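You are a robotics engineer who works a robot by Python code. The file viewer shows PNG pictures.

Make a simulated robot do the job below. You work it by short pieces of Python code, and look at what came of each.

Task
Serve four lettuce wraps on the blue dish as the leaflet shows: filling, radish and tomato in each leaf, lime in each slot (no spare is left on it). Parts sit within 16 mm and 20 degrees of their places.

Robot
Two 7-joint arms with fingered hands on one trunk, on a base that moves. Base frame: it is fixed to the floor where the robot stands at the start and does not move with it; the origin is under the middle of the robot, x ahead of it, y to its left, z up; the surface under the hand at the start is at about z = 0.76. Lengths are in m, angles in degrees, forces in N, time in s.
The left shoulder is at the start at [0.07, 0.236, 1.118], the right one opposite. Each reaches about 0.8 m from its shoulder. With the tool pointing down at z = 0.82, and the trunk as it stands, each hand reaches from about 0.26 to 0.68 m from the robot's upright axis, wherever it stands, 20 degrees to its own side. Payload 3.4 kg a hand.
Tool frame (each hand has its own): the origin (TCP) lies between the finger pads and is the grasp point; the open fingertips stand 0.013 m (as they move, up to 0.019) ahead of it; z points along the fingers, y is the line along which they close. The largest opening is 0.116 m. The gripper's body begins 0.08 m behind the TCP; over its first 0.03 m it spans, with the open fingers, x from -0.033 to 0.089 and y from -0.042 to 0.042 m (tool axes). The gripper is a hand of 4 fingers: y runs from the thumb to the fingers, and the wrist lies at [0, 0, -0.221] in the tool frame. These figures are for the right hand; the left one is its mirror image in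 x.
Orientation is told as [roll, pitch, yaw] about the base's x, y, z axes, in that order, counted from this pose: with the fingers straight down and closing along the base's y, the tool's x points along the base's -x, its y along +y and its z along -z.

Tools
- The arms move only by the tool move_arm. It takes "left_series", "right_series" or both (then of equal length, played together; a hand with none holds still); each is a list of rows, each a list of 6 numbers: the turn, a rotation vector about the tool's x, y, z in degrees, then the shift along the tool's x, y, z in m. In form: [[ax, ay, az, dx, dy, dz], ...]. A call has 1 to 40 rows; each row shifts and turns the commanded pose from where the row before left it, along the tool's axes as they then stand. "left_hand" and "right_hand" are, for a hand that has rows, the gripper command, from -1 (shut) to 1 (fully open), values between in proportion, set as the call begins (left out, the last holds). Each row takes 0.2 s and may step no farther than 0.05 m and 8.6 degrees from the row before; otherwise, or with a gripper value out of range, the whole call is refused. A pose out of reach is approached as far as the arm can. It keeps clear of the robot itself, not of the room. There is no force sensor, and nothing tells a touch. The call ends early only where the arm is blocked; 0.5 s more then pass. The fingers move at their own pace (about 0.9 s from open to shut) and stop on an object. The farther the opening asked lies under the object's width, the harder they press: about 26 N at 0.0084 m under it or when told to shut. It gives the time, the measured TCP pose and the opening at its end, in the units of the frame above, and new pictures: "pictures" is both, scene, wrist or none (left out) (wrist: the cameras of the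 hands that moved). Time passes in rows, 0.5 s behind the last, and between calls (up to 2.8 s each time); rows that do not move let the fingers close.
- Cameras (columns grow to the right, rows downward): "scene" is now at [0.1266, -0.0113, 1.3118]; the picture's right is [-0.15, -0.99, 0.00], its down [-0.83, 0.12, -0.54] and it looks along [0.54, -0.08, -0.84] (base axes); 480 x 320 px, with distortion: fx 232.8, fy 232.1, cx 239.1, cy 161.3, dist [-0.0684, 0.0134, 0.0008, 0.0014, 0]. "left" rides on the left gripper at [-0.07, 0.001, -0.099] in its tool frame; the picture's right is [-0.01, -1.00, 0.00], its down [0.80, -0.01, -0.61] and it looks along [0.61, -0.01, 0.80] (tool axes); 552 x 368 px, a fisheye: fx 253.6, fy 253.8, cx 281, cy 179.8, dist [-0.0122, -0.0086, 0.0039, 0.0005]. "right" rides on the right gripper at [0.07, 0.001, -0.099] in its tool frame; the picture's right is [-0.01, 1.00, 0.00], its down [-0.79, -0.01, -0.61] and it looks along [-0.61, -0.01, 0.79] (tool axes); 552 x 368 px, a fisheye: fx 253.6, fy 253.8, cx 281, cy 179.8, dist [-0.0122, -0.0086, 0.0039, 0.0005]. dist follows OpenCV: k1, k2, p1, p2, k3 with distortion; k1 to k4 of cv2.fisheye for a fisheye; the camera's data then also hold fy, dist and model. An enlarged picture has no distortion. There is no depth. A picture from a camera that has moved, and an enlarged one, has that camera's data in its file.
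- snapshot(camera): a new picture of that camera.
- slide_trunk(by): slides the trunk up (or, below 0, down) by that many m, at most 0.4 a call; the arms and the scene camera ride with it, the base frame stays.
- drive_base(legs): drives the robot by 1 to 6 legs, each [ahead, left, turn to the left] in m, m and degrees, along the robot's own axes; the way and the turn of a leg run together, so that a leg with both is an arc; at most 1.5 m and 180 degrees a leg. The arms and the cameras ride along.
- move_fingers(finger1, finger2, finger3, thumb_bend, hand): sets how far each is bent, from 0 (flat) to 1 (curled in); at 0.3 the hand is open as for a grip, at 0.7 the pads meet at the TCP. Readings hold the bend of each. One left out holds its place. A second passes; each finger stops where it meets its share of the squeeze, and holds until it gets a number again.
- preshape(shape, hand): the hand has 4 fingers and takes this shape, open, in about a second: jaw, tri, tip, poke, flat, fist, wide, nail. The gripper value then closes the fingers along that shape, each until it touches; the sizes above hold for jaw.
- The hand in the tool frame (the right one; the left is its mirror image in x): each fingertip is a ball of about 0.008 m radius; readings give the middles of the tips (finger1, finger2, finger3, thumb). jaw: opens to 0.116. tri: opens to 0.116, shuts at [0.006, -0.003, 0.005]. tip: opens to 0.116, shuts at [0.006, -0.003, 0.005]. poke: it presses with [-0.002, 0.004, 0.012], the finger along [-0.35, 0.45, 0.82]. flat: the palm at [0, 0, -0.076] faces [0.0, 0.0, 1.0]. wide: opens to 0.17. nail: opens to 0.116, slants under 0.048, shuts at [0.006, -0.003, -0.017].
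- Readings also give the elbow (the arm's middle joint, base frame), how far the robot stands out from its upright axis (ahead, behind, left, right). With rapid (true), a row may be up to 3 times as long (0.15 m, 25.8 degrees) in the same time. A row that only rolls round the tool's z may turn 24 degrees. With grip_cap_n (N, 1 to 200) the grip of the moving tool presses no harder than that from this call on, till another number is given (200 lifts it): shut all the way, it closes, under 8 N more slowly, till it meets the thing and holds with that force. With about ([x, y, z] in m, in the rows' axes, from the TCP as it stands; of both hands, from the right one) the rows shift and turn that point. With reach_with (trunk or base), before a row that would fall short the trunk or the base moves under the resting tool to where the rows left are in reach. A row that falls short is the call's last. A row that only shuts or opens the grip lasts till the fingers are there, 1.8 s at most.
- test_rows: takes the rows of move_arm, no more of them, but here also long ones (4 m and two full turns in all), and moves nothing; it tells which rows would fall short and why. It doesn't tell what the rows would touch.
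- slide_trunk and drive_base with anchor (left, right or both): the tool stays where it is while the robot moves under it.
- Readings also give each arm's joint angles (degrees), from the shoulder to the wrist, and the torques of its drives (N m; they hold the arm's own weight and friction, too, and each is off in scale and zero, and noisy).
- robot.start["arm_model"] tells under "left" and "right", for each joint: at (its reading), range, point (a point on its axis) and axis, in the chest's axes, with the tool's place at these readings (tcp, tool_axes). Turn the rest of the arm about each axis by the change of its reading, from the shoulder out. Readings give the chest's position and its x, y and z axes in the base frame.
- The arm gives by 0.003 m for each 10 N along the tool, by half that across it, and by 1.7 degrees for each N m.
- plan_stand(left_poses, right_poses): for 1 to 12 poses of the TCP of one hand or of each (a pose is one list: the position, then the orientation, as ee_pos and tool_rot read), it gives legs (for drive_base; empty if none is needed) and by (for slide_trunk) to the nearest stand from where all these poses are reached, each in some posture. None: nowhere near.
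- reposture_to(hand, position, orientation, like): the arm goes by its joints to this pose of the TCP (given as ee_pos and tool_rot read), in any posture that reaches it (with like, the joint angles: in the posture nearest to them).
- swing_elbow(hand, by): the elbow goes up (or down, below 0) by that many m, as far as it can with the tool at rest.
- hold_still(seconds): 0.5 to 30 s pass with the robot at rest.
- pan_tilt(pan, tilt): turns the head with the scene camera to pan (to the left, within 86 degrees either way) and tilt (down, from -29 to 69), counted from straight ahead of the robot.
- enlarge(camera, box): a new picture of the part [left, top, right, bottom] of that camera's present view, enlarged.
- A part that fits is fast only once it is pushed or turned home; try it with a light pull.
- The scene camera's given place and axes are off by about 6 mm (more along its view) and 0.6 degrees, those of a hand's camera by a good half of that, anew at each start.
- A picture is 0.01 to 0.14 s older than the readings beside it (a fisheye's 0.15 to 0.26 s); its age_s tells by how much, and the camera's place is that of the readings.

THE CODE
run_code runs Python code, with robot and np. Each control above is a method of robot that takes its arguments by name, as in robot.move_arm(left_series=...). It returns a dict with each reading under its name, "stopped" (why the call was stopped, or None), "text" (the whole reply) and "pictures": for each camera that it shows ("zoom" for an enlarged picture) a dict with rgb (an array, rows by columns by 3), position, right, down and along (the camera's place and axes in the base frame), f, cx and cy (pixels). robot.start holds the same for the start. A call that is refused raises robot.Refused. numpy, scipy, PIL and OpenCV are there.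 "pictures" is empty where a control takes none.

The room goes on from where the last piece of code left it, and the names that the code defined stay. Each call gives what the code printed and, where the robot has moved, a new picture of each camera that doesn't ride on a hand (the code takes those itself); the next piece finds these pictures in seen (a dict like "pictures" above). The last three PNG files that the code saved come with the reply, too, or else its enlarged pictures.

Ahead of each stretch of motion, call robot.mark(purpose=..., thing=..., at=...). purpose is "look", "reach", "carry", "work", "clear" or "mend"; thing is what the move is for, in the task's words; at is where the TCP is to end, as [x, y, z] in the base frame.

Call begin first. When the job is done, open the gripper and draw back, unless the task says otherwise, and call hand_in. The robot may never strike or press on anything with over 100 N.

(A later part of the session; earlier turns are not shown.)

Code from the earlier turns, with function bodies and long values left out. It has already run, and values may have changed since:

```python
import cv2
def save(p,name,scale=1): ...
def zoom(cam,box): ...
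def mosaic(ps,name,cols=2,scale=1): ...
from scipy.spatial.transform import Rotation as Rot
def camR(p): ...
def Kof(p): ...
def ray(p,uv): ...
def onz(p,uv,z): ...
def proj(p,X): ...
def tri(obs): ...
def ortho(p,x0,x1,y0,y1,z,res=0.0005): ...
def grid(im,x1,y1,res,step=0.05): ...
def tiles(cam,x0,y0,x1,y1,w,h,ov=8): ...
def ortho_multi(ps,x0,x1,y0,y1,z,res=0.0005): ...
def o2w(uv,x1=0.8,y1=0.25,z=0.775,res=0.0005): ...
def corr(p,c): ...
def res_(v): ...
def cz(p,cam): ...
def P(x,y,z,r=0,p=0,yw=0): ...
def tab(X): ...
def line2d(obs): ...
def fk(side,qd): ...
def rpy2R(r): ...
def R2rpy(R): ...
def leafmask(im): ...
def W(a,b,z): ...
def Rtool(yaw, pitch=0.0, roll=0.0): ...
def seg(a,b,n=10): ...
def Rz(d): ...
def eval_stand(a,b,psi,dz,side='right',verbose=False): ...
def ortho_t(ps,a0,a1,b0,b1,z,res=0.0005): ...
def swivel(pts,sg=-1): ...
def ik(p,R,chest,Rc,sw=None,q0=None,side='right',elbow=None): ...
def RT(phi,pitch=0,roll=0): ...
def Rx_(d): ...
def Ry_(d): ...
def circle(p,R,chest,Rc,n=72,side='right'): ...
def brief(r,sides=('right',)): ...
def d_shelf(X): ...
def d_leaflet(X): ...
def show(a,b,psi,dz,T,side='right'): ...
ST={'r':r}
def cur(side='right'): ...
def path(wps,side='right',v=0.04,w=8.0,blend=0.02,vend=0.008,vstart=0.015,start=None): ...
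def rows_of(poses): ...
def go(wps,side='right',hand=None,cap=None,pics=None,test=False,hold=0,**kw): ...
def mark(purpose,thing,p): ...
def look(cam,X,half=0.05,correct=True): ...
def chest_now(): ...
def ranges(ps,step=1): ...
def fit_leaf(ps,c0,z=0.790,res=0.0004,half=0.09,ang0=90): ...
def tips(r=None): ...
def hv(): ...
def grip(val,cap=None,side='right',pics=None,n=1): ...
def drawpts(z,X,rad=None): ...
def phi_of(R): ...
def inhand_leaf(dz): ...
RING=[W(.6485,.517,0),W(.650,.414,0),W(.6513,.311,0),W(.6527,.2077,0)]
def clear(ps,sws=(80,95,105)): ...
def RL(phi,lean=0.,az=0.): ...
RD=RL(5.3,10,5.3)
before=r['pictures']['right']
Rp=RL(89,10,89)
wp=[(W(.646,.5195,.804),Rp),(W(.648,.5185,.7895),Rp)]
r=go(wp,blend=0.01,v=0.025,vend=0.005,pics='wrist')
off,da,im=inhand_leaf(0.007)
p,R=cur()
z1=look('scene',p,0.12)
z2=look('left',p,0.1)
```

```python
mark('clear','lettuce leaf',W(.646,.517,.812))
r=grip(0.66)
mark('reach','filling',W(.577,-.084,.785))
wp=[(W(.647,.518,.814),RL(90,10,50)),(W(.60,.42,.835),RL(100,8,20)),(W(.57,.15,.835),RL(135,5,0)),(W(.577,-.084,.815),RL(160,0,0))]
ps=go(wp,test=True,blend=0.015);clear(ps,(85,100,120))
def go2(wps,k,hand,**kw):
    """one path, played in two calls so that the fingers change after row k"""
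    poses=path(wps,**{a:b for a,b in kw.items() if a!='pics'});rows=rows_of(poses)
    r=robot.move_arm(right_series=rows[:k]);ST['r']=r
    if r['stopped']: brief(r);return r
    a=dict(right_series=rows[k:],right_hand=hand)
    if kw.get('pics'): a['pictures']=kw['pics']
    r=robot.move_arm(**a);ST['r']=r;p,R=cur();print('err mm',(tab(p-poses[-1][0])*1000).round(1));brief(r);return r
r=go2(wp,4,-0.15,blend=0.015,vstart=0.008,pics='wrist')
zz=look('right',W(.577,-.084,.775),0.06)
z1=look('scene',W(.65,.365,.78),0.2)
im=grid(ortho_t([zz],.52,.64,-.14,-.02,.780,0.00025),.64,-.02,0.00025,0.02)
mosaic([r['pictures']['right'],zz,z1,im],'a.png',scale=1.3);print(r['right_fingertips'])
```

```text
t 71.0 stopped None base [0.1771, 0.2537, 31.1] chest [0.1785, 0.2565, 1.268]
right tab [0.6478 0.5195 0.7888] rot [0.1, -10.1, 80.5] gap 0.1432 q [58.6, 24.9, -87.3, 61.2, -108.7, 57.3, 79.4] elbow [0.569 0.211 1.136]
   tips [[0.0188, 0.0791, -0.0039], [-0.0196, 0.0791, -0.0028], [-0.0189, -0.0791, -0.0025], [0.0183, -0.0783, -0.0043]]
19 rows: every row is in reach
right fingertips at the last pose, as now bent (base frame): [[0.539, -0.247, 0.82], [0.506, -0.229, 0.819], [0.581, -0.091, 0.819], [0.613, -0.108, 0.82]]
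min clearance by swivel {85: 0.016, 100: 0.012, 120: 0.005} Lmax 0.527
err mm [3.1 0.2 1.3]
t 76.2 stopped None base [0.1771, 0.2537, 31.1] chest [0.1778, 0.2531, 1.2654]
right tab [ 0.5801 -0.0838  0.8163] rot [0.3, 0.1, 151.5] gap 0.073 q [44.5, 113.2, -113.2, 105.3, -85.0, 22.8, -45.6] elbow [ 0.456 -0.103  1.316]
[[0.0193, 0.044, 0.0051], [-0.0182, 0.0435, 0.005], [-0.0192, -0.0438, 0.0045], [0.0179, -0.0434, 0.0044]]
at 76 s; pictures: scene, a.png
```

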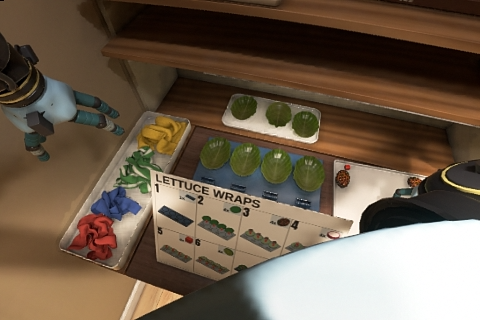

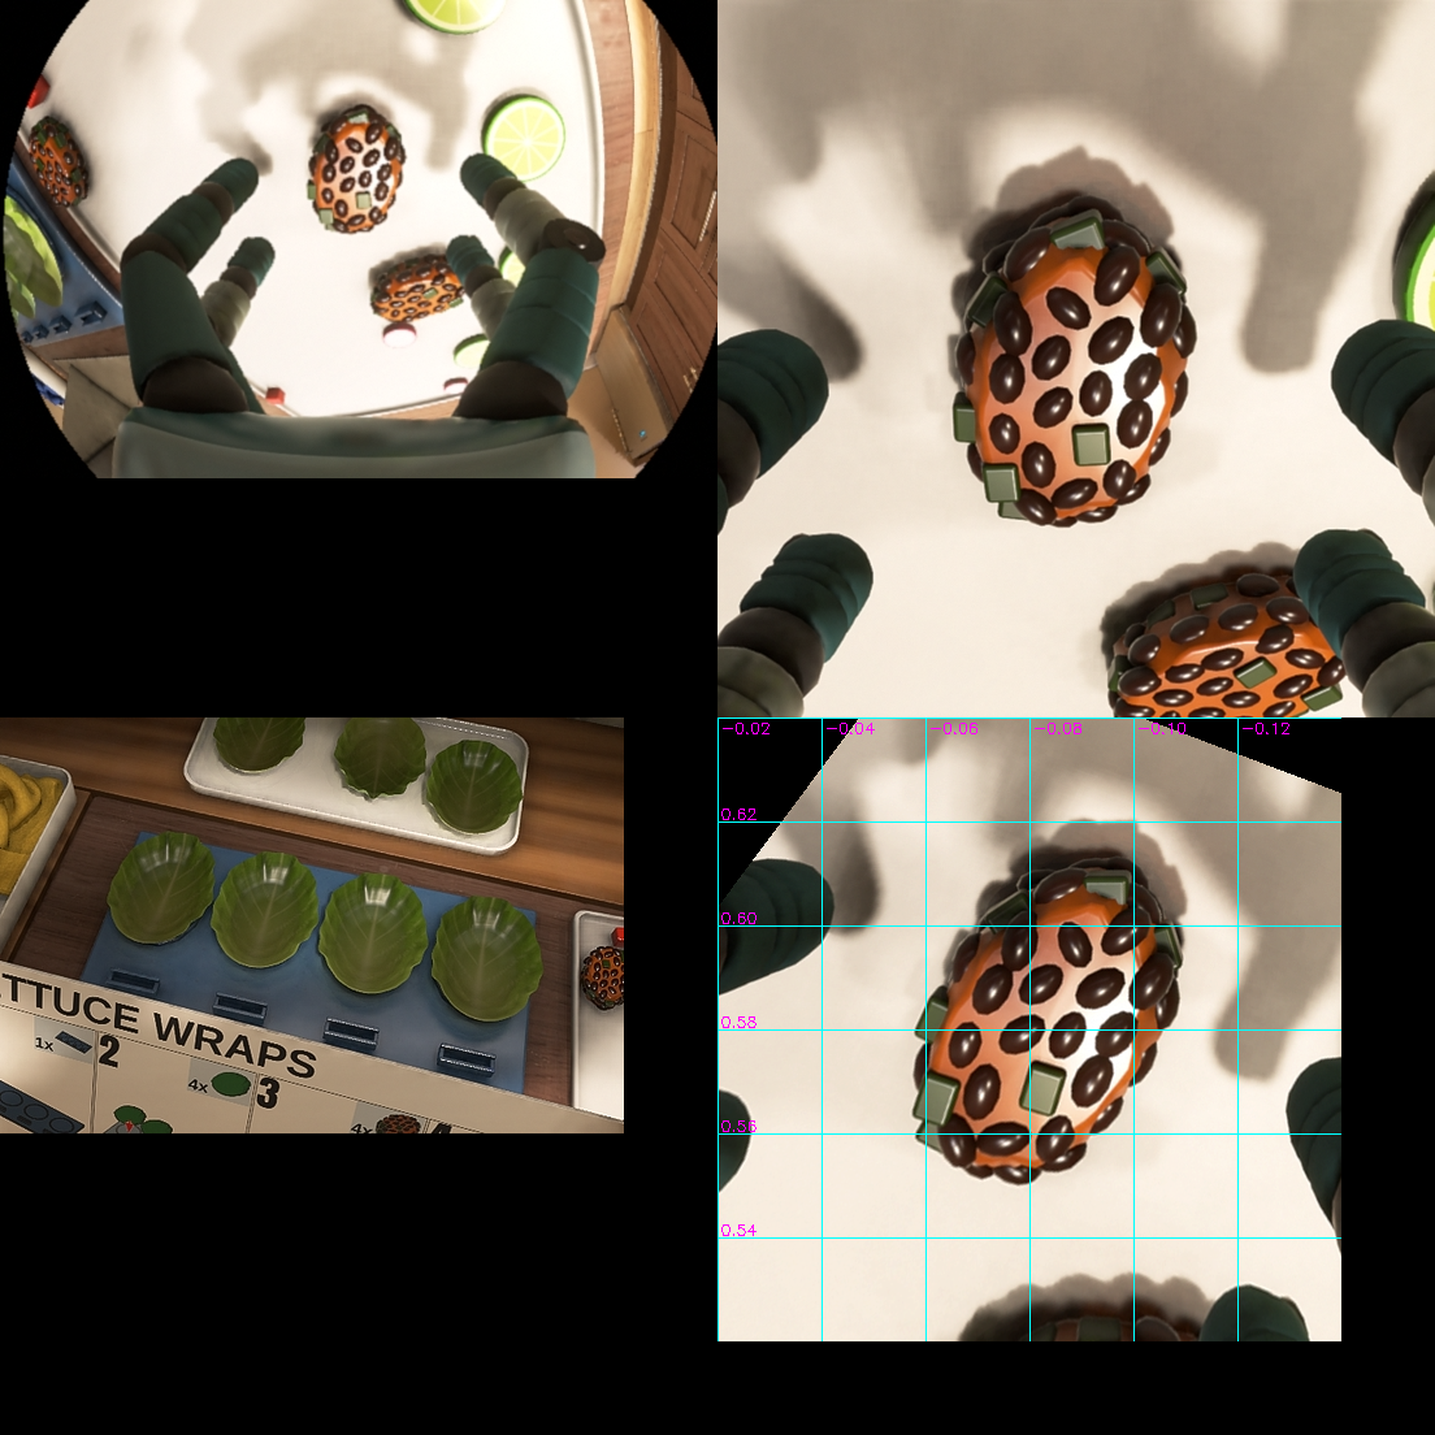

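```python
r=go([(W(.5795,-.084,.7825),RT(158))],hand=-0.25,vend=0.005);print(tab(tips()))
r=grip(-0.9,cap=8,pics='wrist',n=2);before=r['pictures']['right'];pg=cur()[0]
mark('carry','filling',RING[0]+[0,0,.791])
r=go([(W(.578,-.08,.81),RT(158)),(W(.575,-.03,.828),RT(165))],blend=0.012,vstart=0.006,v=0.035,pics='wrist');print(r['right_fingertips'])
mosaic([before,r['pictures']['right']],'a.png',cols=2,scale=1.4)
```

```text
3 rows; err mm [-0.4 -2.8  0.3] deg [ 0.2 -0.  -0. ]
t 77.4 stopped None base [0.1771, 0.2537, 31.1] chest [0.1778, 0.2531, 1.2654]
right tab [ 0.5791 -0.0868  0.7828] rot [-0.2, -0.1, 149.5] gap 0.0634 q [44.5, 105.9, -117.8, 99.2, -81.4, 17.6, -45.0] elbow [ 0.479 -0.098  1.291]
   swivel 157
[[ 0.5816 -0.1309  0.7779]
 [ 0.5468 -0.116   0.7783]
 [ 0.5769 -0.042   0.7775]
 [ 0.6106 -0.0565  0.7785]]
t 78.8 stopped None base [0.1771, 0.2537, 31.1] chest [0.1779, 0.253, 1.2654]
right tab [ 0.5791 -0.0863  0.7828] rot [-0.2, -0.1, 149.5] gap 0.0294 q [44.4, 105.9, -117.6, 99.3, -81.7, 17.6, -44.7] elbow [ 0.479 -0.098  1.291]
   tips [[0.0188, 0.0242, 0.0055], [-0.0191, 0.0232, 0.0055], [-0.0184, -0.0248, 0.0055], [0.0185, -0.0219, 0.0049]]
5 rows; err mm [-2.1  2.  -0.5] deg [ 0.2 -0.1  0.1]
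t 80.7 stopped None base [0.1771, 0.2537, 31.1] chest [0.1778, 0.2528, 1.2708]
right tab [ 0.5729 -0.028   0.8275] rot [-0.2, 0.0, 156.6] gap 0.0294 q [44.7, 112.8, -109.3, 114.4, -102.7, 27.1, -29.5] elbow [ 0.457 -0.103  1.322]
   swivel 145
[[0.0188, 0.0242, 0.0055], [-0.0191, 0.0232, 0.0055], [-0.0184, -0.0248, 0.0055], [0.0185, -0.0219, 0.0049]]
at 81 s; pictures: scene, a.png
```

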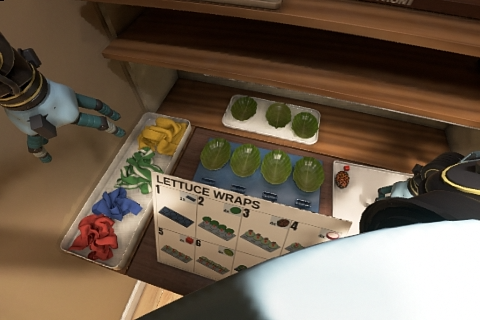

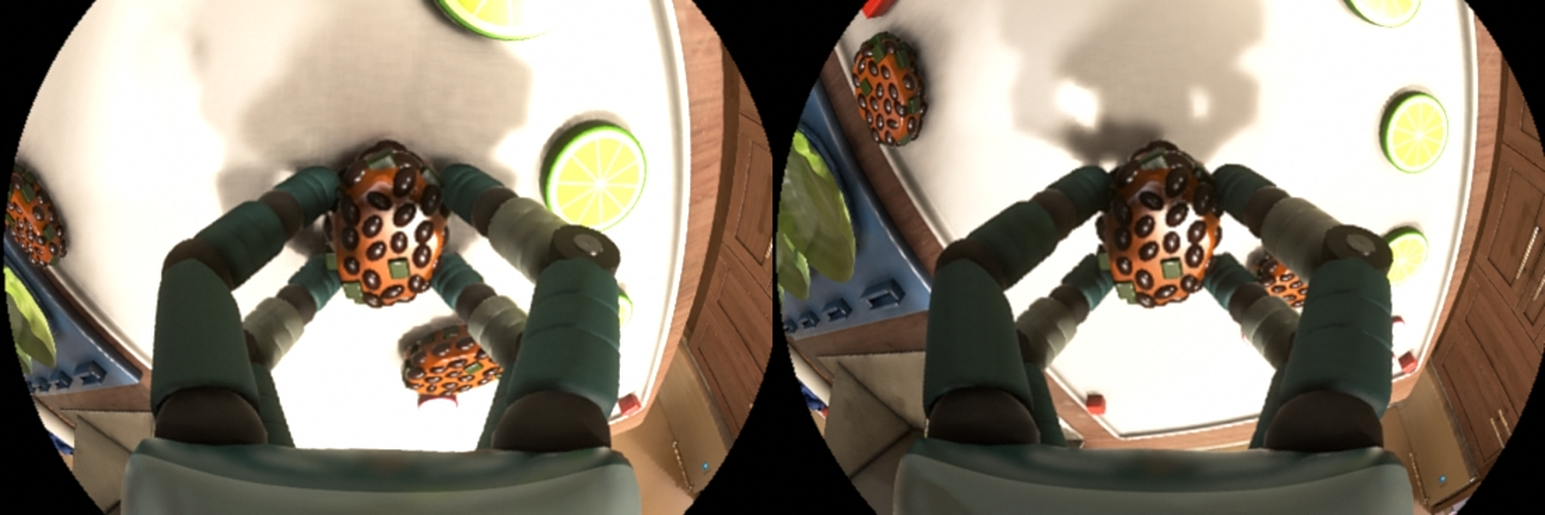

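```python
LF=[]
for i in range(4):
    t=tab(RING[i]);o=[]
    for cam in ('scene','left'):
        z=look(cam,RING[i]+[0,0,.785],0.09);c,ang,ax,im=fit_leaf([z],t[:2],z=0.798,ang0=0);o.append(c);print(i,cam,c,round(ang,1),ax,'vs ring',(c-t[:2]).round(4))
    LF.append(np.mean(o,0))
wp=[(W(.575,.15,.83),RL(175,4,0)),(W(.59,.42,.83),RL(181,8,0)),(W(.645,.516,.826),RL(181,8,0))]
ps=go(wp,test=True,blend=0.03);clear(ps,(85,100,120))
```

```text
0 scene [0.6456 0.5158] -2.7 [0.0665 0.0495] vs ring [-0.0029 -0.0012]
0 left [0.6482 0.5183] -1.9 [0.0663 0.0507] vs ring [-0.0003  0.0013]
1 scene [0.648  0.4123] -0.7 [0.0665 0.0494] vs ring [-0.002  -0.0017]
1 left [0.6497 0.4142] -0.2 [0.0664 0.0502] vs ring [-0.0003  0.0002]
2 scene [0.6498 0.3077] 0.8 [0.0665 0.0497] vs ring [-0.0015 -0.0033]
2 left [0.6506 0.3092] 1.2 [0.0666 0.0502] vs ring [-0.0007 -0.0018]
3 scene [0.6508 0.2014] 0.3 [0.0665 0.0499] vs ring [-0.0019 -0.0063]
3 left [0.6508 0.2024] 0.7 [0.0668 0.0502] vs ring [-0.0019 -0.0053]
17 rows: every row is in reach
right fingertips at the last pose, as now bent (base frame): [[0.733, 0.389, 0.821], [0.696, 0.395, 0.816], [0.702, 0.441, 0.816], [0.739, 0.434, 0.821]]
min clearance by swivel {85: 0.03, 100: 0.014, 120: 0.005} Lmax 0.519
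at 81 s; pictures: scene, 260_zoom.png, 261_zoom.png, 262_zoom.png
```

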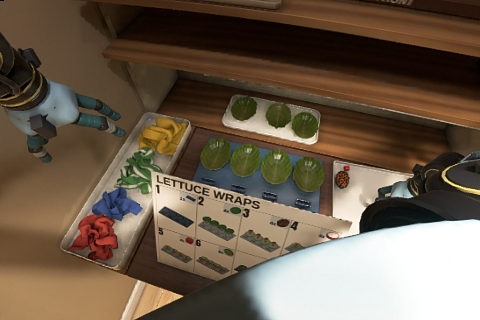

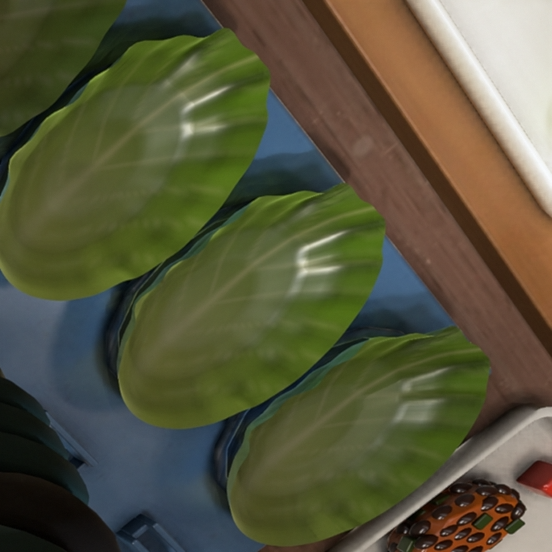

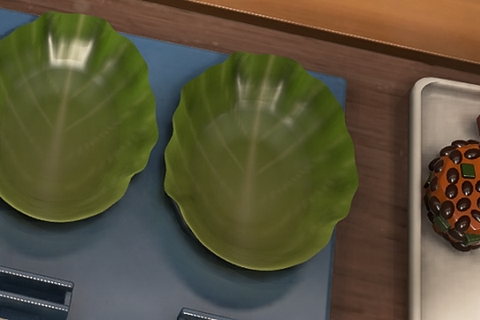

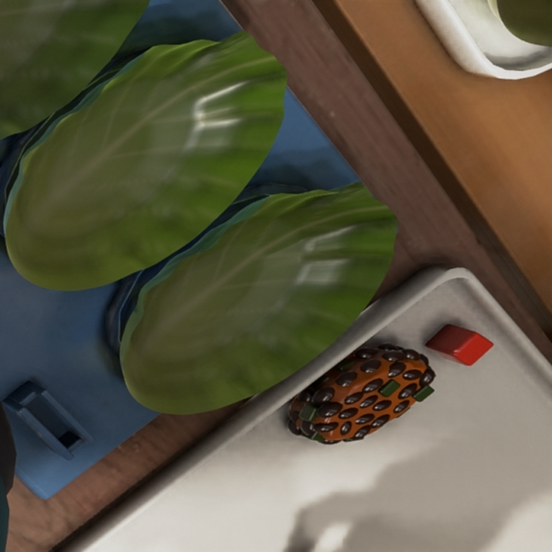

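```python
r=go(wp,blend=0.03,v=0.04,pics='wrist')
pv=[cz(zoom('right',[150,20,410,280]),'right')]
c,ang,ax,im=fit_leaf(pv,LF[0],z=0.798,ang0=0);print(c,ang,ax)
mosaic([r['pictures']['right'],im],'a.png',scale=1.4)
```

```text
17 rows; err mm [ 3.  -1.  -1.7] deg [-0.2 -0.1 -0.3]
t 85.6 stopped None base [0.1771, 0.2537, 31.1] chest [0.1783, 0.2546, 1.2697]
right tab [0.648  0.515  0.8243] rot [0.3, 8.1, 172.2] gap 0.0296 q [63.1, 22.0, -89.4, 66.0, -118.2, 71.3, -1.3] elbow [0.568 0.23  1.152]
   swivel 83
[0.6488 0.5199] -2.3269981424059427 [0.0663 0.0493]
at 86 s; pictures: scene, a.png
```

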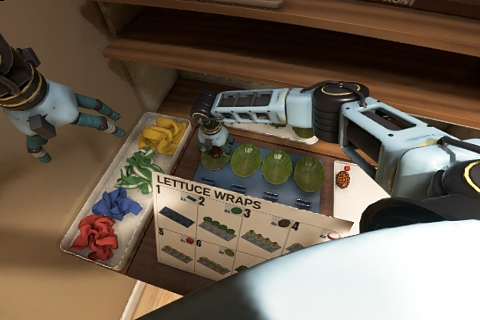

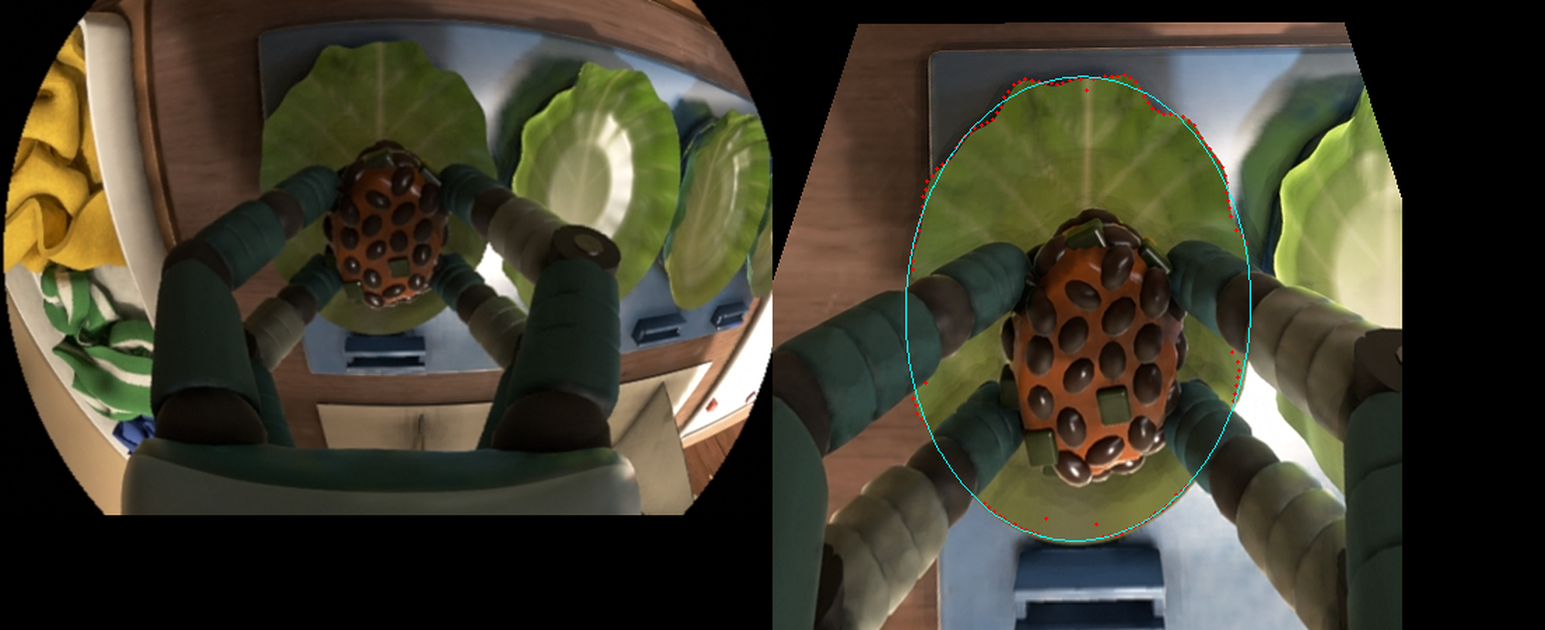

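```python
r=go([(W(.648,.5192,.7915),RT(179.5))],v=0.015,vend=0.004,pics='wrist');a1=r['pictures']['right']
p,R=cur();z2=look('left',p,0.07);z1=look('scene',p,0.07)
mosaic([a1,z2,z1],'a.png',cols=3)
```

```text
3 rows; err mm [-1.2  2.6  0.9] deg [-0.  -0.   0.2]
t 87.0 stopped None base [0.1771, 0.2537, 31.1] chest [0.1789, 0.2542, 1.2702]
right tab [0.6468 0.5218 0.7924] rot [0.0, 0.0, 171.2] gap 0.0301 q [60.1, 15.0, -85.9, 48.3, -109.9, 68.2, -14.1] elbow [0.551 0.255 1.135]
   swivel 81
at 87 s; pictures: scene, a.png
```

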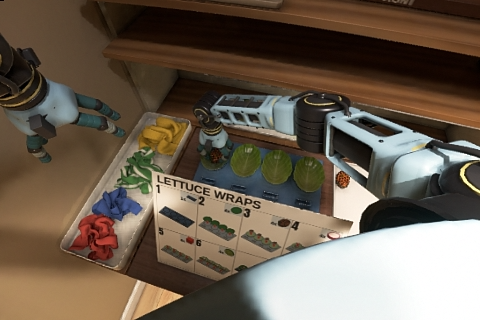

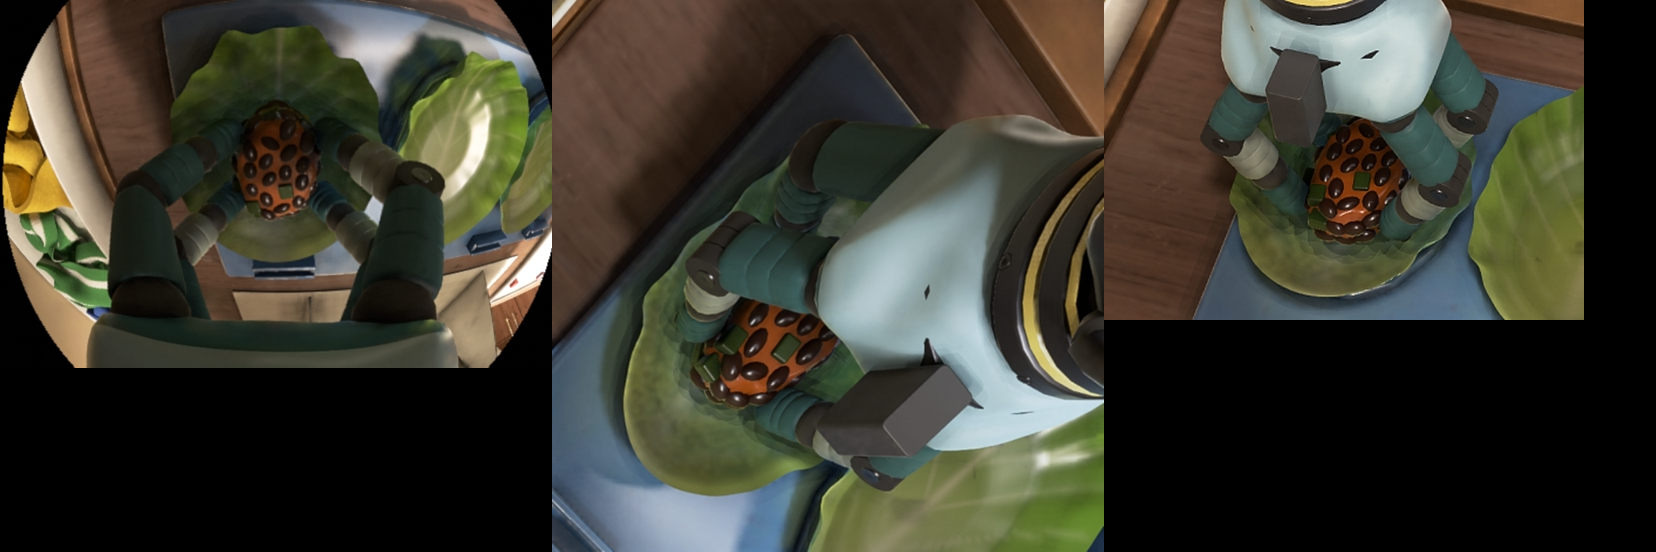

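```python
mark('clear','filling',W(.647,.52,.82))
r=grip(-0.53)
mark('reach','filling',W(.492,-.092,.783))
wp=[(W(.647,.521,.822),RL(179.5,6,0)),(W(.59,.42,.835),RL(170,6,0)),(W(.56,.12,.835),RL(125,0,0)),(W(.492,-.092,.812),RT(95))]
ps=go(wp,test=True,blend=0.012);clear(ps,(85,100,120))
r=go(wp,blend=0.012,vstart=0.008,pics='wrist')
def fview(c,z=.783,half=0.05):
    zz=look('right',W(c[0],c[1],.775),0.055)
    im=ortho_t([zz],c[0]-half,c[0]+half,c[1]-half,c[1]+half,z,0.0002)
    h=cv2.cvtColor(im,cv2.COLOR_RGB2HSV)
    return grid(im,c[0]+half,c[1]+half,0.0002,0.01)
im=fview((.492,-.092))
z2=look('left',RING[0]+[0,0,.785],0.09);z1=look('scene',RING[0]+[0,0,.785],0.09)
mosaic([r['pictures']['right'],im,z2,z1],'a.png',scale=1.3)
```

```text
t 88.5 stopped None base [0.1771, 0.2537, 31.1] chest [0.1777, 0.2539, 1.2707]
right tab [0.6462 0.5224 0.7924] rot [0.0, 0.0, 171.2] gap 0.0372 q [60.2, 14.9, -85.8, 48.1, -109.8, 68.3, -14.1] elbow [0.55  0.256 1.138]
   tips [[0.019, 0.0255, 0.0044], [-0.0194, 0.0248, 0.0038], [-0.0198, -0.0258, 0.0036], [0.0189, -0.0247, 0.004]]
20 rows: every row is in reach
right fingertips at the last pose, as now bent (base frame): [[0.445, -0.183, 0.808], [0.449, -0.145, 0.808], [0.501, -0.148, 0.806], [0.497, -0.186, 0.806]]
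min clearance by swivel {85: 0.015, 100: 0.013, 120: 0.005} Lmax 0.554
20 rows; err mm [ 2.1 -3.2 -0.3] deg [ 0.1  0.2 -0.1]
t 94.3 stopped None base [0.1771, 0.2537, 31.1] chest [0.1772, 0.2515, 1.2704]
right tab [ 0.4941 -0.0952  0.8117] rot [0.2, -0.1, 86.4] gap 0.0404 q [35.1, 114.4, -120.8, 113.4, -117.9, 7.4, 50.4] elbow [ 0.457 -0.1    1.334]
   swivel 171
at 94 s; pictures: scene, a.png
```

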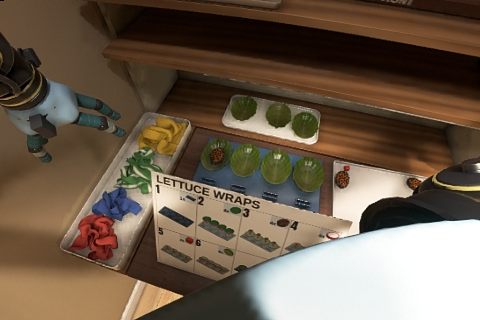

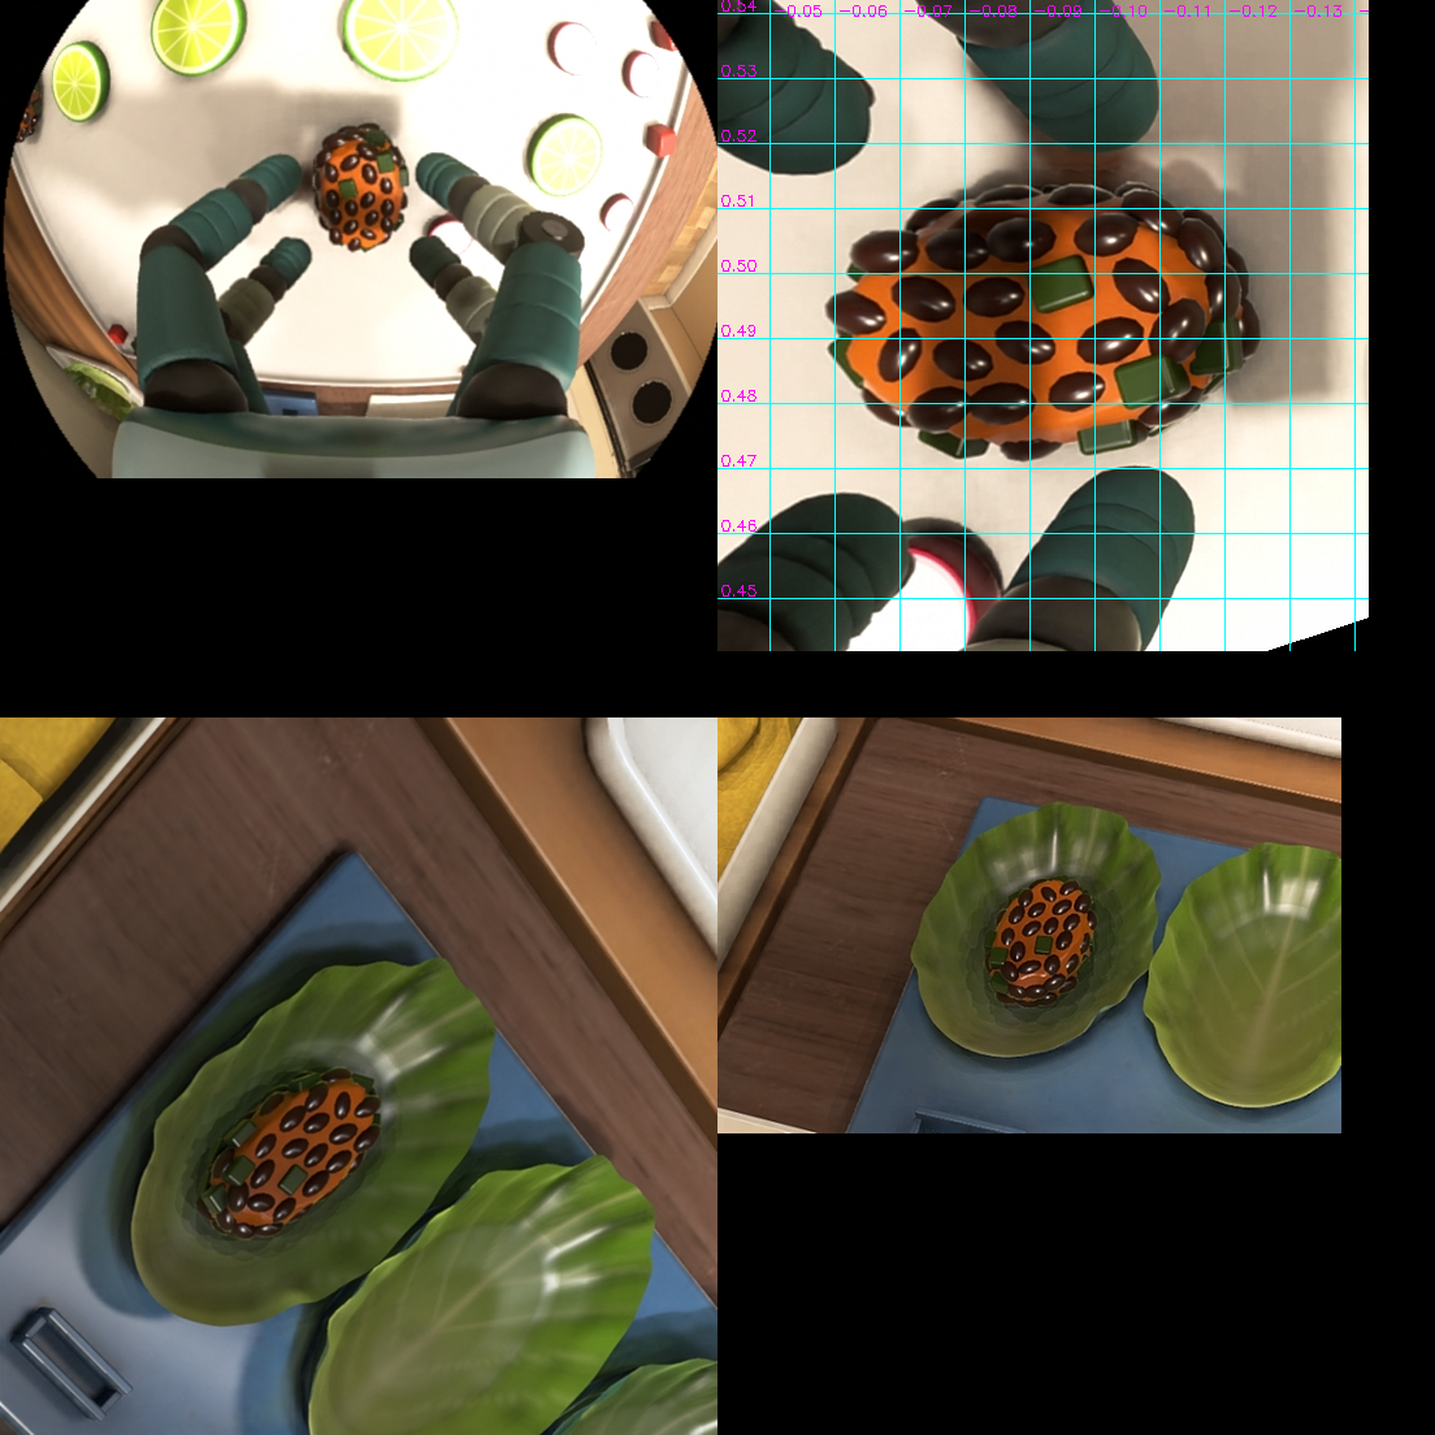

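```python
r=go([(W(.492,-.0905,.7835),RT(93))],hand=-0.42,vend=0.005);print(tab(tips()))
r=grip(-0.9,cap=8,pics='wrist',n=2);before=r['pictures']['right'];pg=cur()[0]
mark('carry','filling',RING[1]+[0,0,.791])
wp=[(W(.495,-.087,.81),RT(93)),(W(.56,.08,.83),RL(135,3,0)),(W(.585,.32,.83),RL(175,8,0)),(W(.644,.4135,.826),RL(180.5,8,0))]
ps=go(wp,test=True,blend=0.015);clear(ps,(85,100,120))
mosaic([before],'a.png',cols=1)
```

```text
3 rows; err mm [-3.5  3.2  2.1] deg [0.  0.2 0.1]
t 95.7 stopped None base [0.1771, 0.2537, 31.1] chest [0.1769, 0.2538, 1.2706]
right tab [ 0.4885 -0.0873  0.7856] rot [0.2, 0.0, 84.6] gap 0.0486 q [48.9, 111.3, -132.8, 110.1, -126.0, 10.0, 58.5] elbow [ 0.452 -0.111  1.309]
   swivel 169
[[ 0.4575 -0.1077  0.7818]
 [ 0.4557 -0.0691  0.7818]
 [ 0.5207 -0.066   0.7819]
 [ 0.5212 -0.1041  0.7816]]
t 96.8 stopped None base [0.1771, 0.2538, 31.1] chest [0.1784, 0.2534, 1.2701]
right tab [ 0.4901 -0.0877  0.7825] rot [-0.2, 0.0, 84.7] gap 0.0307 q [51.1, 111.7, -134.3, 110.0, -127.7, 10.6, 59.6] elbow [ 0.449 -0.113  1.308]
   tips [[0.0185, 0.0239, 0.0044], [-0.0186, 0.0232, 0.0033], [-0.019, -0.0234, 0.0055], [0.0202, -0.0223, 0.0039]]
18 rows: every row is in reach
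right fingertips at the last pose, as now bent (base frame): [[0.716, 0.285, 0.823], [0.678, 0.292, 0.818], [0.685, 0.338, 0.817], [0.722, 0.331, 0.823]]
min clearance by swivel {85: 0.028, 100: 0.014, 120: 0.005} Lmax 0.448
at 97 s; pictures: scene, a.png
```

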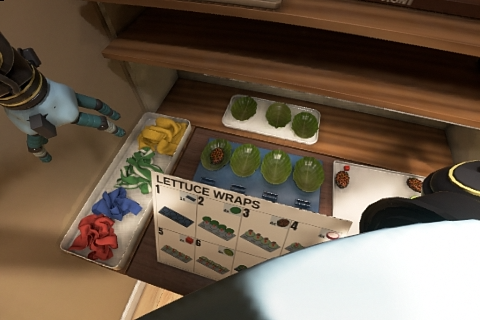

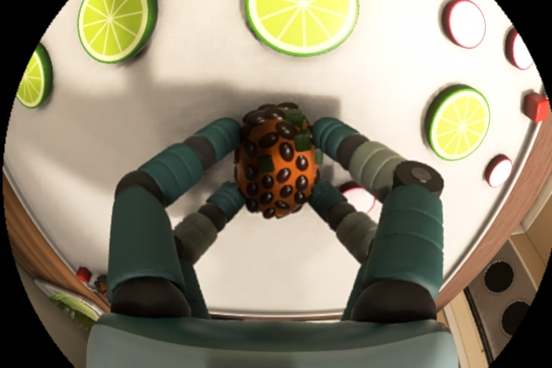

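```python
CMD={}
def meas(side='right'):
    r=ST['r']; return np.array(r[side+'_ee_pos'],float),rpy2R(r[side+'_tool_rot'])
def cur(side='right'): return CMD.get(side) or meas(side)
def upd(side,target,stopped,g=0.3):
    p,R=meas(side)
    if stopped or np.linalg.norm(p-target[0])>0.006: CMD[side]=(p,R);return
    CMD[side]=(target[0]+g*(p-target[0]),target[1]@Rot.from_rotvec(g*Rot.from_matrix(target[1].T@R).as_rotvec()).as_matrix())
def go(wps,side='right',hand=None,cap=None,pics=None,test=False,hold=0,split=None,g=0.3,**kw):
    poses=path(wps,side,**kw);rows=rows_of(poses)+[[0.]*6]*hold
    if test:
        print(len(rows),'rows:',robot.test_rows(**{side+'_series':rows[:40]})['text'].split('\n')[0]);return poses
    chunks=[rows[:split],rows[split:]] if split else [rows[k:k+40] for k in range(0,len(rows),40)]
    for k,ch in enumerate(chunks):
        a={side+'_series':ch}
        if hand is not None and k==(1 if split else 0): a[side+'_hand']=float(hand)
        if cap is not None: a['grip_cap_n']=cap
        if pics and k==len(chunks)-1: a['pictures']=pics
        r=robot.move_arm(**a);ST['r']=r
        if r['stopped']: break
    p,R=meas(side);pe,Re=poses[-1];upd(side,poses[-1],r['stopped'],g)
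    print(len(rows),'rows; err mm',(tab(p-pe)*1000).round(1),'deg',np.degrees(Rot.from_matrix(R@Re.T).as_rotvec()).round(1),'swivel %.0f'%swivel(fk('right',r['right_joint angles'])[2]));brief(r,(side,))
    return r
def brief(r,sides=('right',)):
    for sd in sides:
        print('  t',r['time_s'],r['stopped'] or '',sd,tab(r[sd+'_ee_pos']),'gap',r[sd+'_finger_gap'],'q',r[sd+'_joint angles'],'elbow',tab(r[sd+'_elbow']).round(3))
def grip(val,cap=None,side='right',pics=None,n=1):
    a={side+'_series':[[0.]*6]*n,side+'_hand':float(val)};t=cur(side)
    if cap: a['grip_cap_n']=cap
    if pics: a['pictures']=pics
    r=robot.move_arm(**a);ST['r']=r;upd(side,t,r['stopped'],0.2);brief(r,(side,));print('   tips',r[side+'_fingertips']);return r
r=go(wp,blend=0.015,vstart=0.006,pics='wrist')
pv=[cz(zoom('right',[150,20,410,280]),'right')]
c,ang,ax,im=fit_leaf(pv,LF[1],z=0.798,ang0=0);print(c,ang,ax)
mosaic([r['pictures']['right'],im],'a.png',scale=1.2)
```

```text
18 rows; err mm [ 0.4  0.1 -2.2] deg [-0.1  0.3 -0.3] swivel 87
  t 101.4  right [0.6444 0.4136 0.8238] gap 0.0307 q [59.9, 43.7, -89.9, 91.0, -121.4, 70.6, 3.6] elbow [0.591 0.129 1.158]
[0.6501 0.417 ] -0.7053661919345667 [0.0661 0.0495]
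at 101 s; pictures: scene, a.png
```

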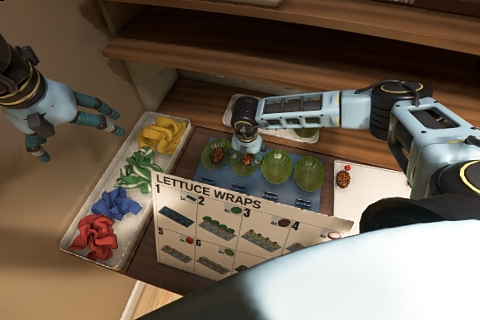

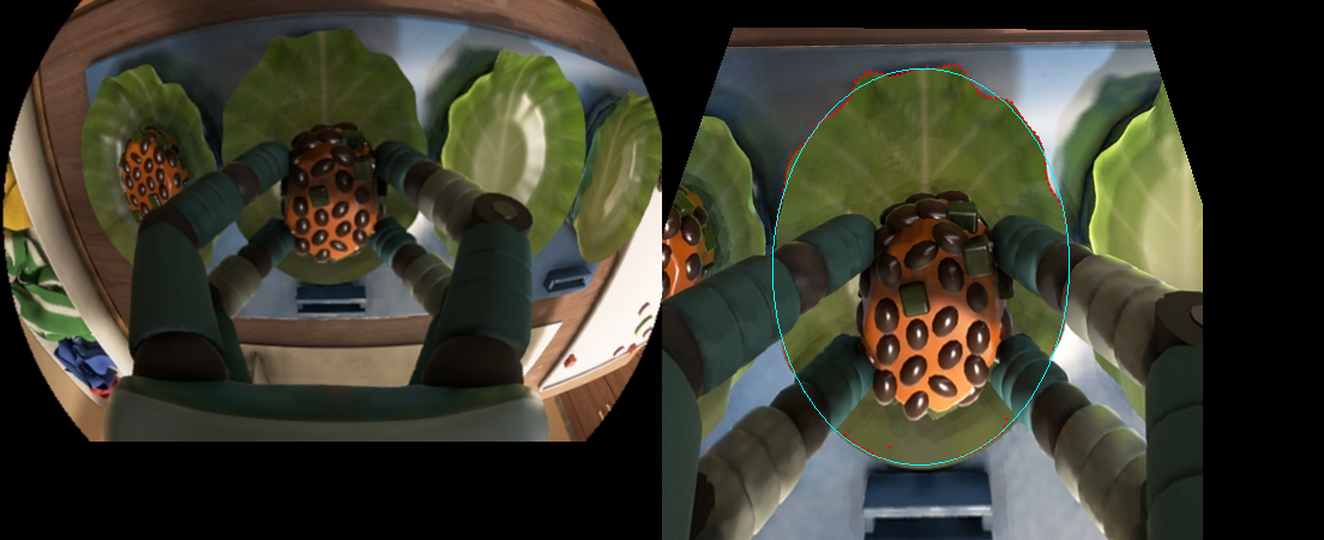

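```python
r=go([(W(.649,.4148,.7915),RL(180.5,2,0))],v=0.015,vend=0.004)
mark('clear','filling',W(.649,.415,.82))
r=grip(-0.53)
mark('reach','filling',W(.667,.087,.785))
wp=[(W(.648,.414,.822),RL(180.5,8,0)),(W(.615,.30,.828),RL(180,8,0)),(W(.625,.16,.828),RL(180,8,0)),(W(.665,.087,.815),RL(180,8,0))]
ps=go(wp,test=True,blend=0.012);clear(ps,(85,100,120))
r=go(wp,blend=0.012,vstart=0.008,pics='wrist')
im=fview((.667,.087))
z2=look('left',RING[1]+[0,0,.785],0.09);z1=look('scene',W(.667,.087,.78),0.07)
mosaic([r['pictures']['right'],im,z2,z1],'a.png',scale=1.3)
```

```text
3 rows; err mm [ 0.9 -0.8  1.6] deg [ 0.  -0.  -0.1] swivel 88
  t 102.4  right [0.6499 0.414  0.7931] gap 0.0307 q [57.4, 40.3, -88.7, 80.4, -114.6, 66.7, -5.3] elbow [0.585 0.142 1.145]
  t 104.0  right [0.6499 0.4144 0.7933] gap 0.0382 q [57.4, 40.4, -88.7, 80.6, -114.8, 66.5, -5.1] elbow [0.588 0.14  1.145]
   tips [[0.019, 0.0257, 0.0044], [-0.0191, 0.0251, 0.0037], [-0.0184, -0.0272, 0.0034], [0.0188, -0.0266, 0.0043]]
13 rows: every row is in reach
min clearance by swivel {85: 0.015, 100: 0.01, 120: 0.007} Lmax 0.482
13 rows; err mm [ 0.9 -1.5 -1. ] deg [-0.1  0.4  0.3] swivel 125
  t 108.1  right [0.6659 0.0855 0.814 ] gap 0.0398 q [44.9, 95.9, -94.9, 110.1, -117.7, 39.0, -20.9] elbow [ 0.514 -0.076  1.264]
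at 108 s; pictures: scene, a.png
```

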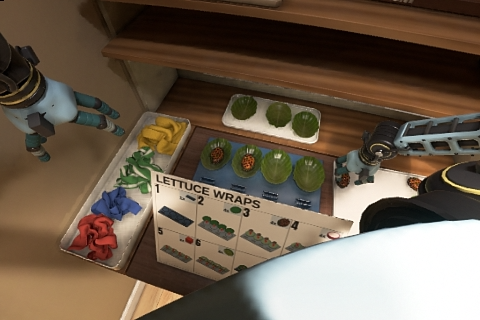

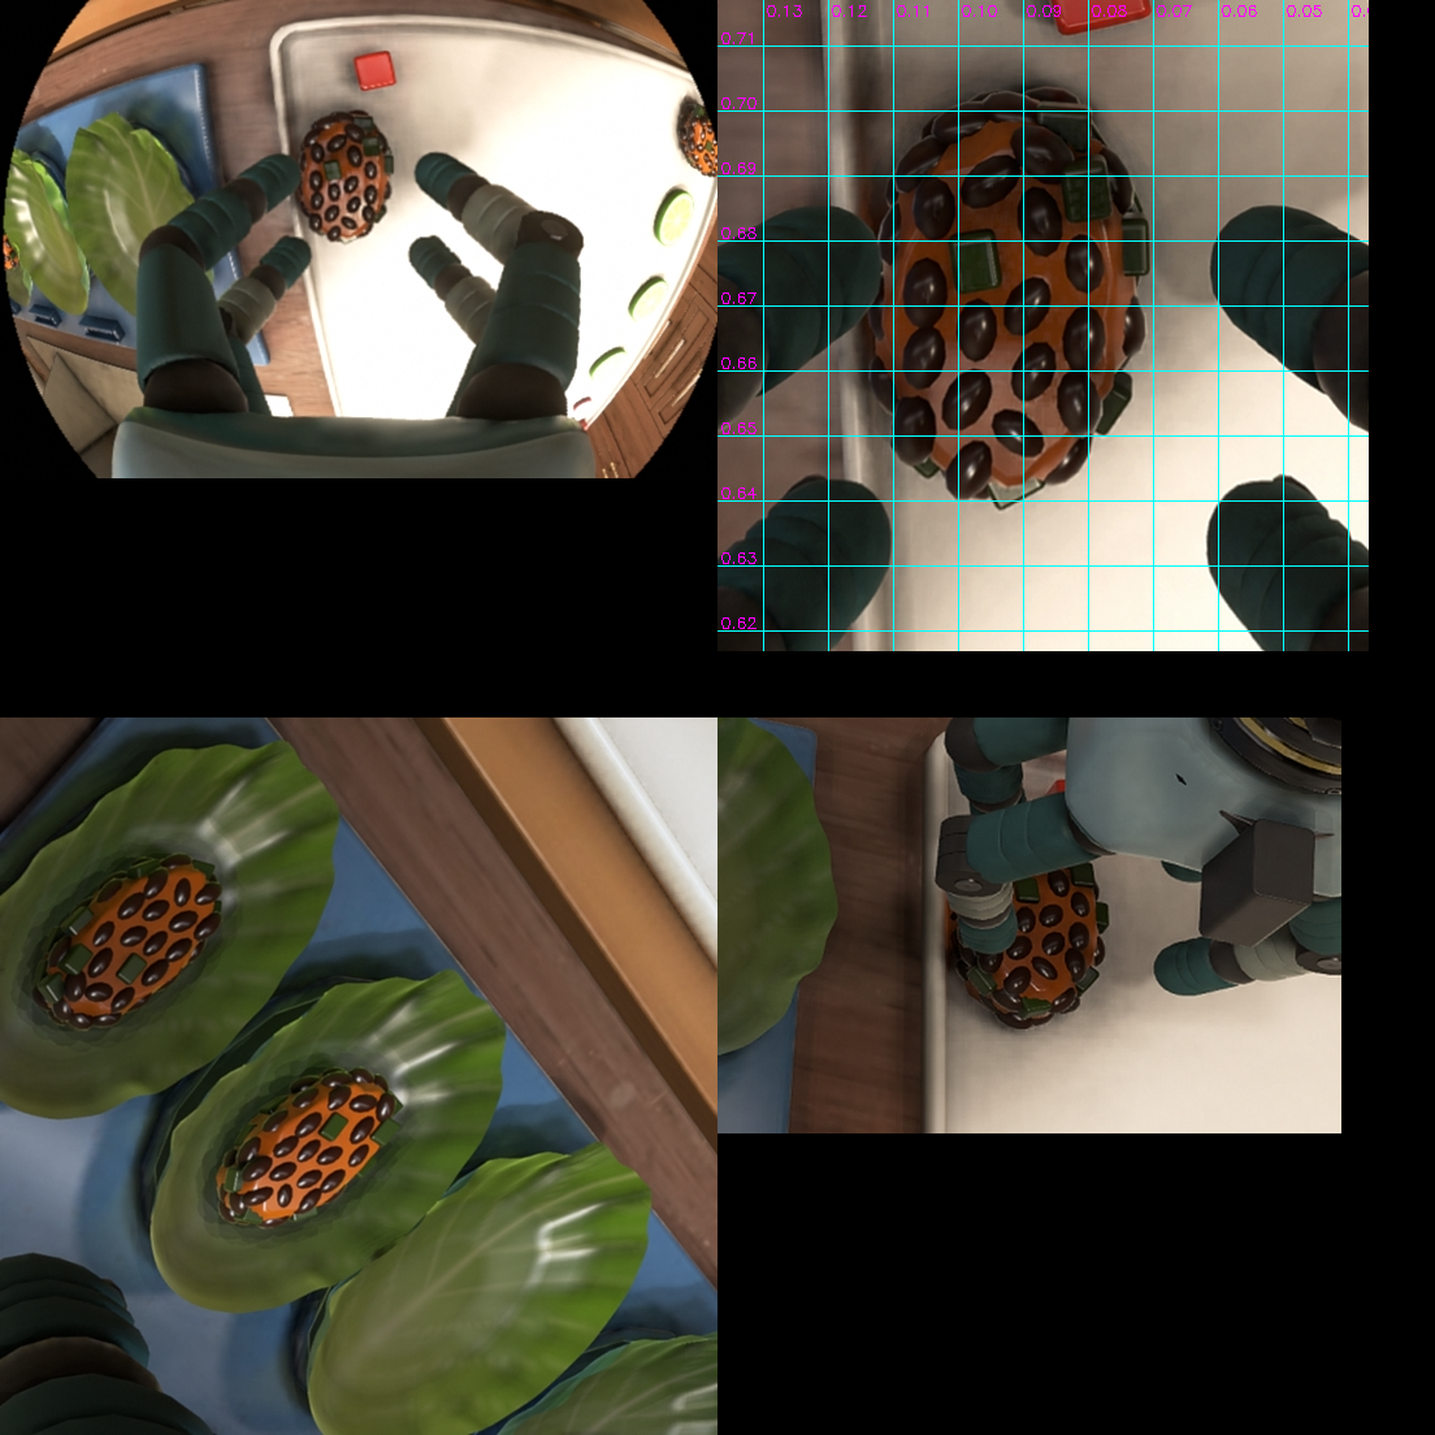

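```python
RF=RL(179,3.6,56)
r=go([(W(.669,.0895,.783),RF)],hand=-0.5,vend=0.004,v=0.02);print(tab(tips()))
r=grip(-0.9,cap=8,pics='wrist',n=2);before=r['pictures']['right'];pg=meas()[0]
mark('carry','filling',RING[2]+[0,0,.791])
r=go([(W(.667,.089,.805),RL(179,6,30)),(W(.645,.12,.828),RL(180,9,10))],blend=0.01,vstart=0.006,v=0.03,pics='wrist');print(r['right_fingertips'])
mosaic([before,r['pictures']['right']],'a.png',cols=2,scale=1.3)
```

```text
3 rows; err mm [-0.3  0.9  1.6] deg [-0.   0.1 -0.1] swivel 127
  t 109.3  right [0.6687 0.0904 0.7846] gap 0.0428 q [43.7, 89.9, -95.2, 99.5, -101.7, 35.7, -34.1] elbow [ 0.53  -0.06   1.246]
[[0.6866 0.0612 0.7789]
 [0.649  0.0619 0.7783]
 [0.6505 0.1188 0.7807]
 [0.6873 0.119  0.7833]]
  t 110.3  right [0.6689 0.0904 0.7855] gap 0.0315 q [43.7, 90.0, -95.2, 99.7, -101.9, 35.5, -33.9] elbow [ 0.53  -0.06   1.246]
   tips [[0.0186, 0.0222, 0.005], [-0.0189, 0.0225, 0.0053], [-0.0186, -0.0248, 0.0052], [0.0176, -0.024, 0.0043]]
5 rows; err mm [ 1.9 -1.3  0.8] deg [ 0.2  0.1 -0.1] swivel 122
  t 111.9  right [0.6469 0.1187 0.8288] gap 0.0307 q [44.3, 96.6, -93.1, 117.7, -124.4, 41.5, -11.4] elbow [ 0.513 -0.077  1.268]
[[0.0186, 0.0221, 0.0032], [-0.0189, 0.0225, 0.0053], [-0.019, -0.0239, 0.0041], [0.018, -0.0235, 0.0036]]
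at 112 s; pictures: scene, a.png
```

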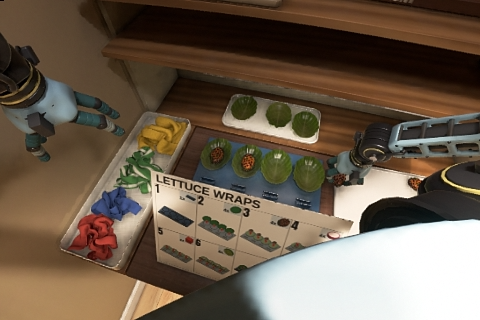

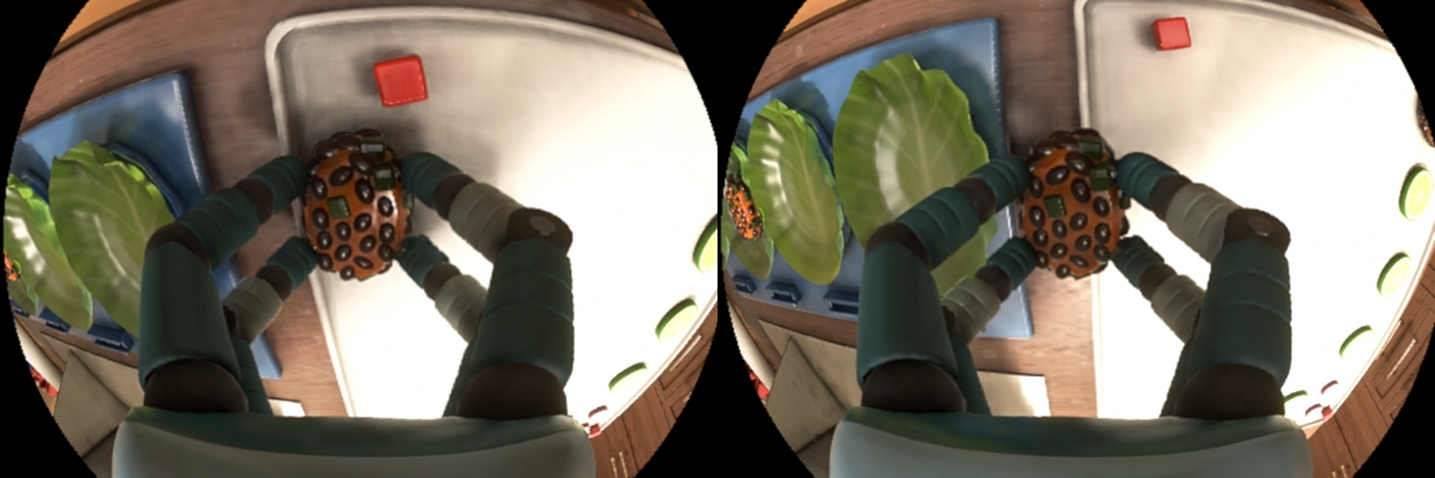

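```python
wp=[(W(.63,.22,.828),RL(181,8,10)),(W(.646,.309,.826),RL(181,8,10))]
clear(path(wp,blend=0.02),(90,105,120))
r=go(wp,blend=0.02,v=0.035,pics='wrist')
c,ang,ax,im=fit_leaf([cz(zoom('right',[150,20,410,280]),'right')],LF[2],z=0.798,ang0=0);print(c,ang,ax)
assert np.linalg.norm(c-LF[2])<0.006
r=go([(W(c[0]-0.0005,c[1]-0.002,.7935),RL(181,3.6,56))],v=0.015,vend=0.004,pics='wrist')
mosaic([r['pictures']['right'],im],'a.png',scale=1.2)
```

```text
min clearance by swivel {90: 0.029, 105: 0.024, 120: 0.01} Lmax 0.392
8 rows; err mm [ 0.4 -2.5 -2. ] deg [-0.1 -0.3 -0. ] swivel 96
  t 114.7  right [0.6464 0.3065 0.824 ] gap 0.0314 q [57.2, 64.8, -93.0, 108.0, -124.6, 62.9, 2.2] elbow [0.581 0.031 1.189]
[0.6524 0.312 ] 0.1792471314671786 [0.066  0.0493]
3 rows; err mm [-0.4 -0.3  3.2] deg [ 0. -0. -0.] swivel 98
  t 115.7  right [0.6515 0.3097 0.7967] gap 0.032 q [55.1, 61.8, -92.3, 98.2, -115.3, 57.2, -7.2] elbow [0.581 0.044 1.178]
at 116 s; pictures: scene, a.png
```

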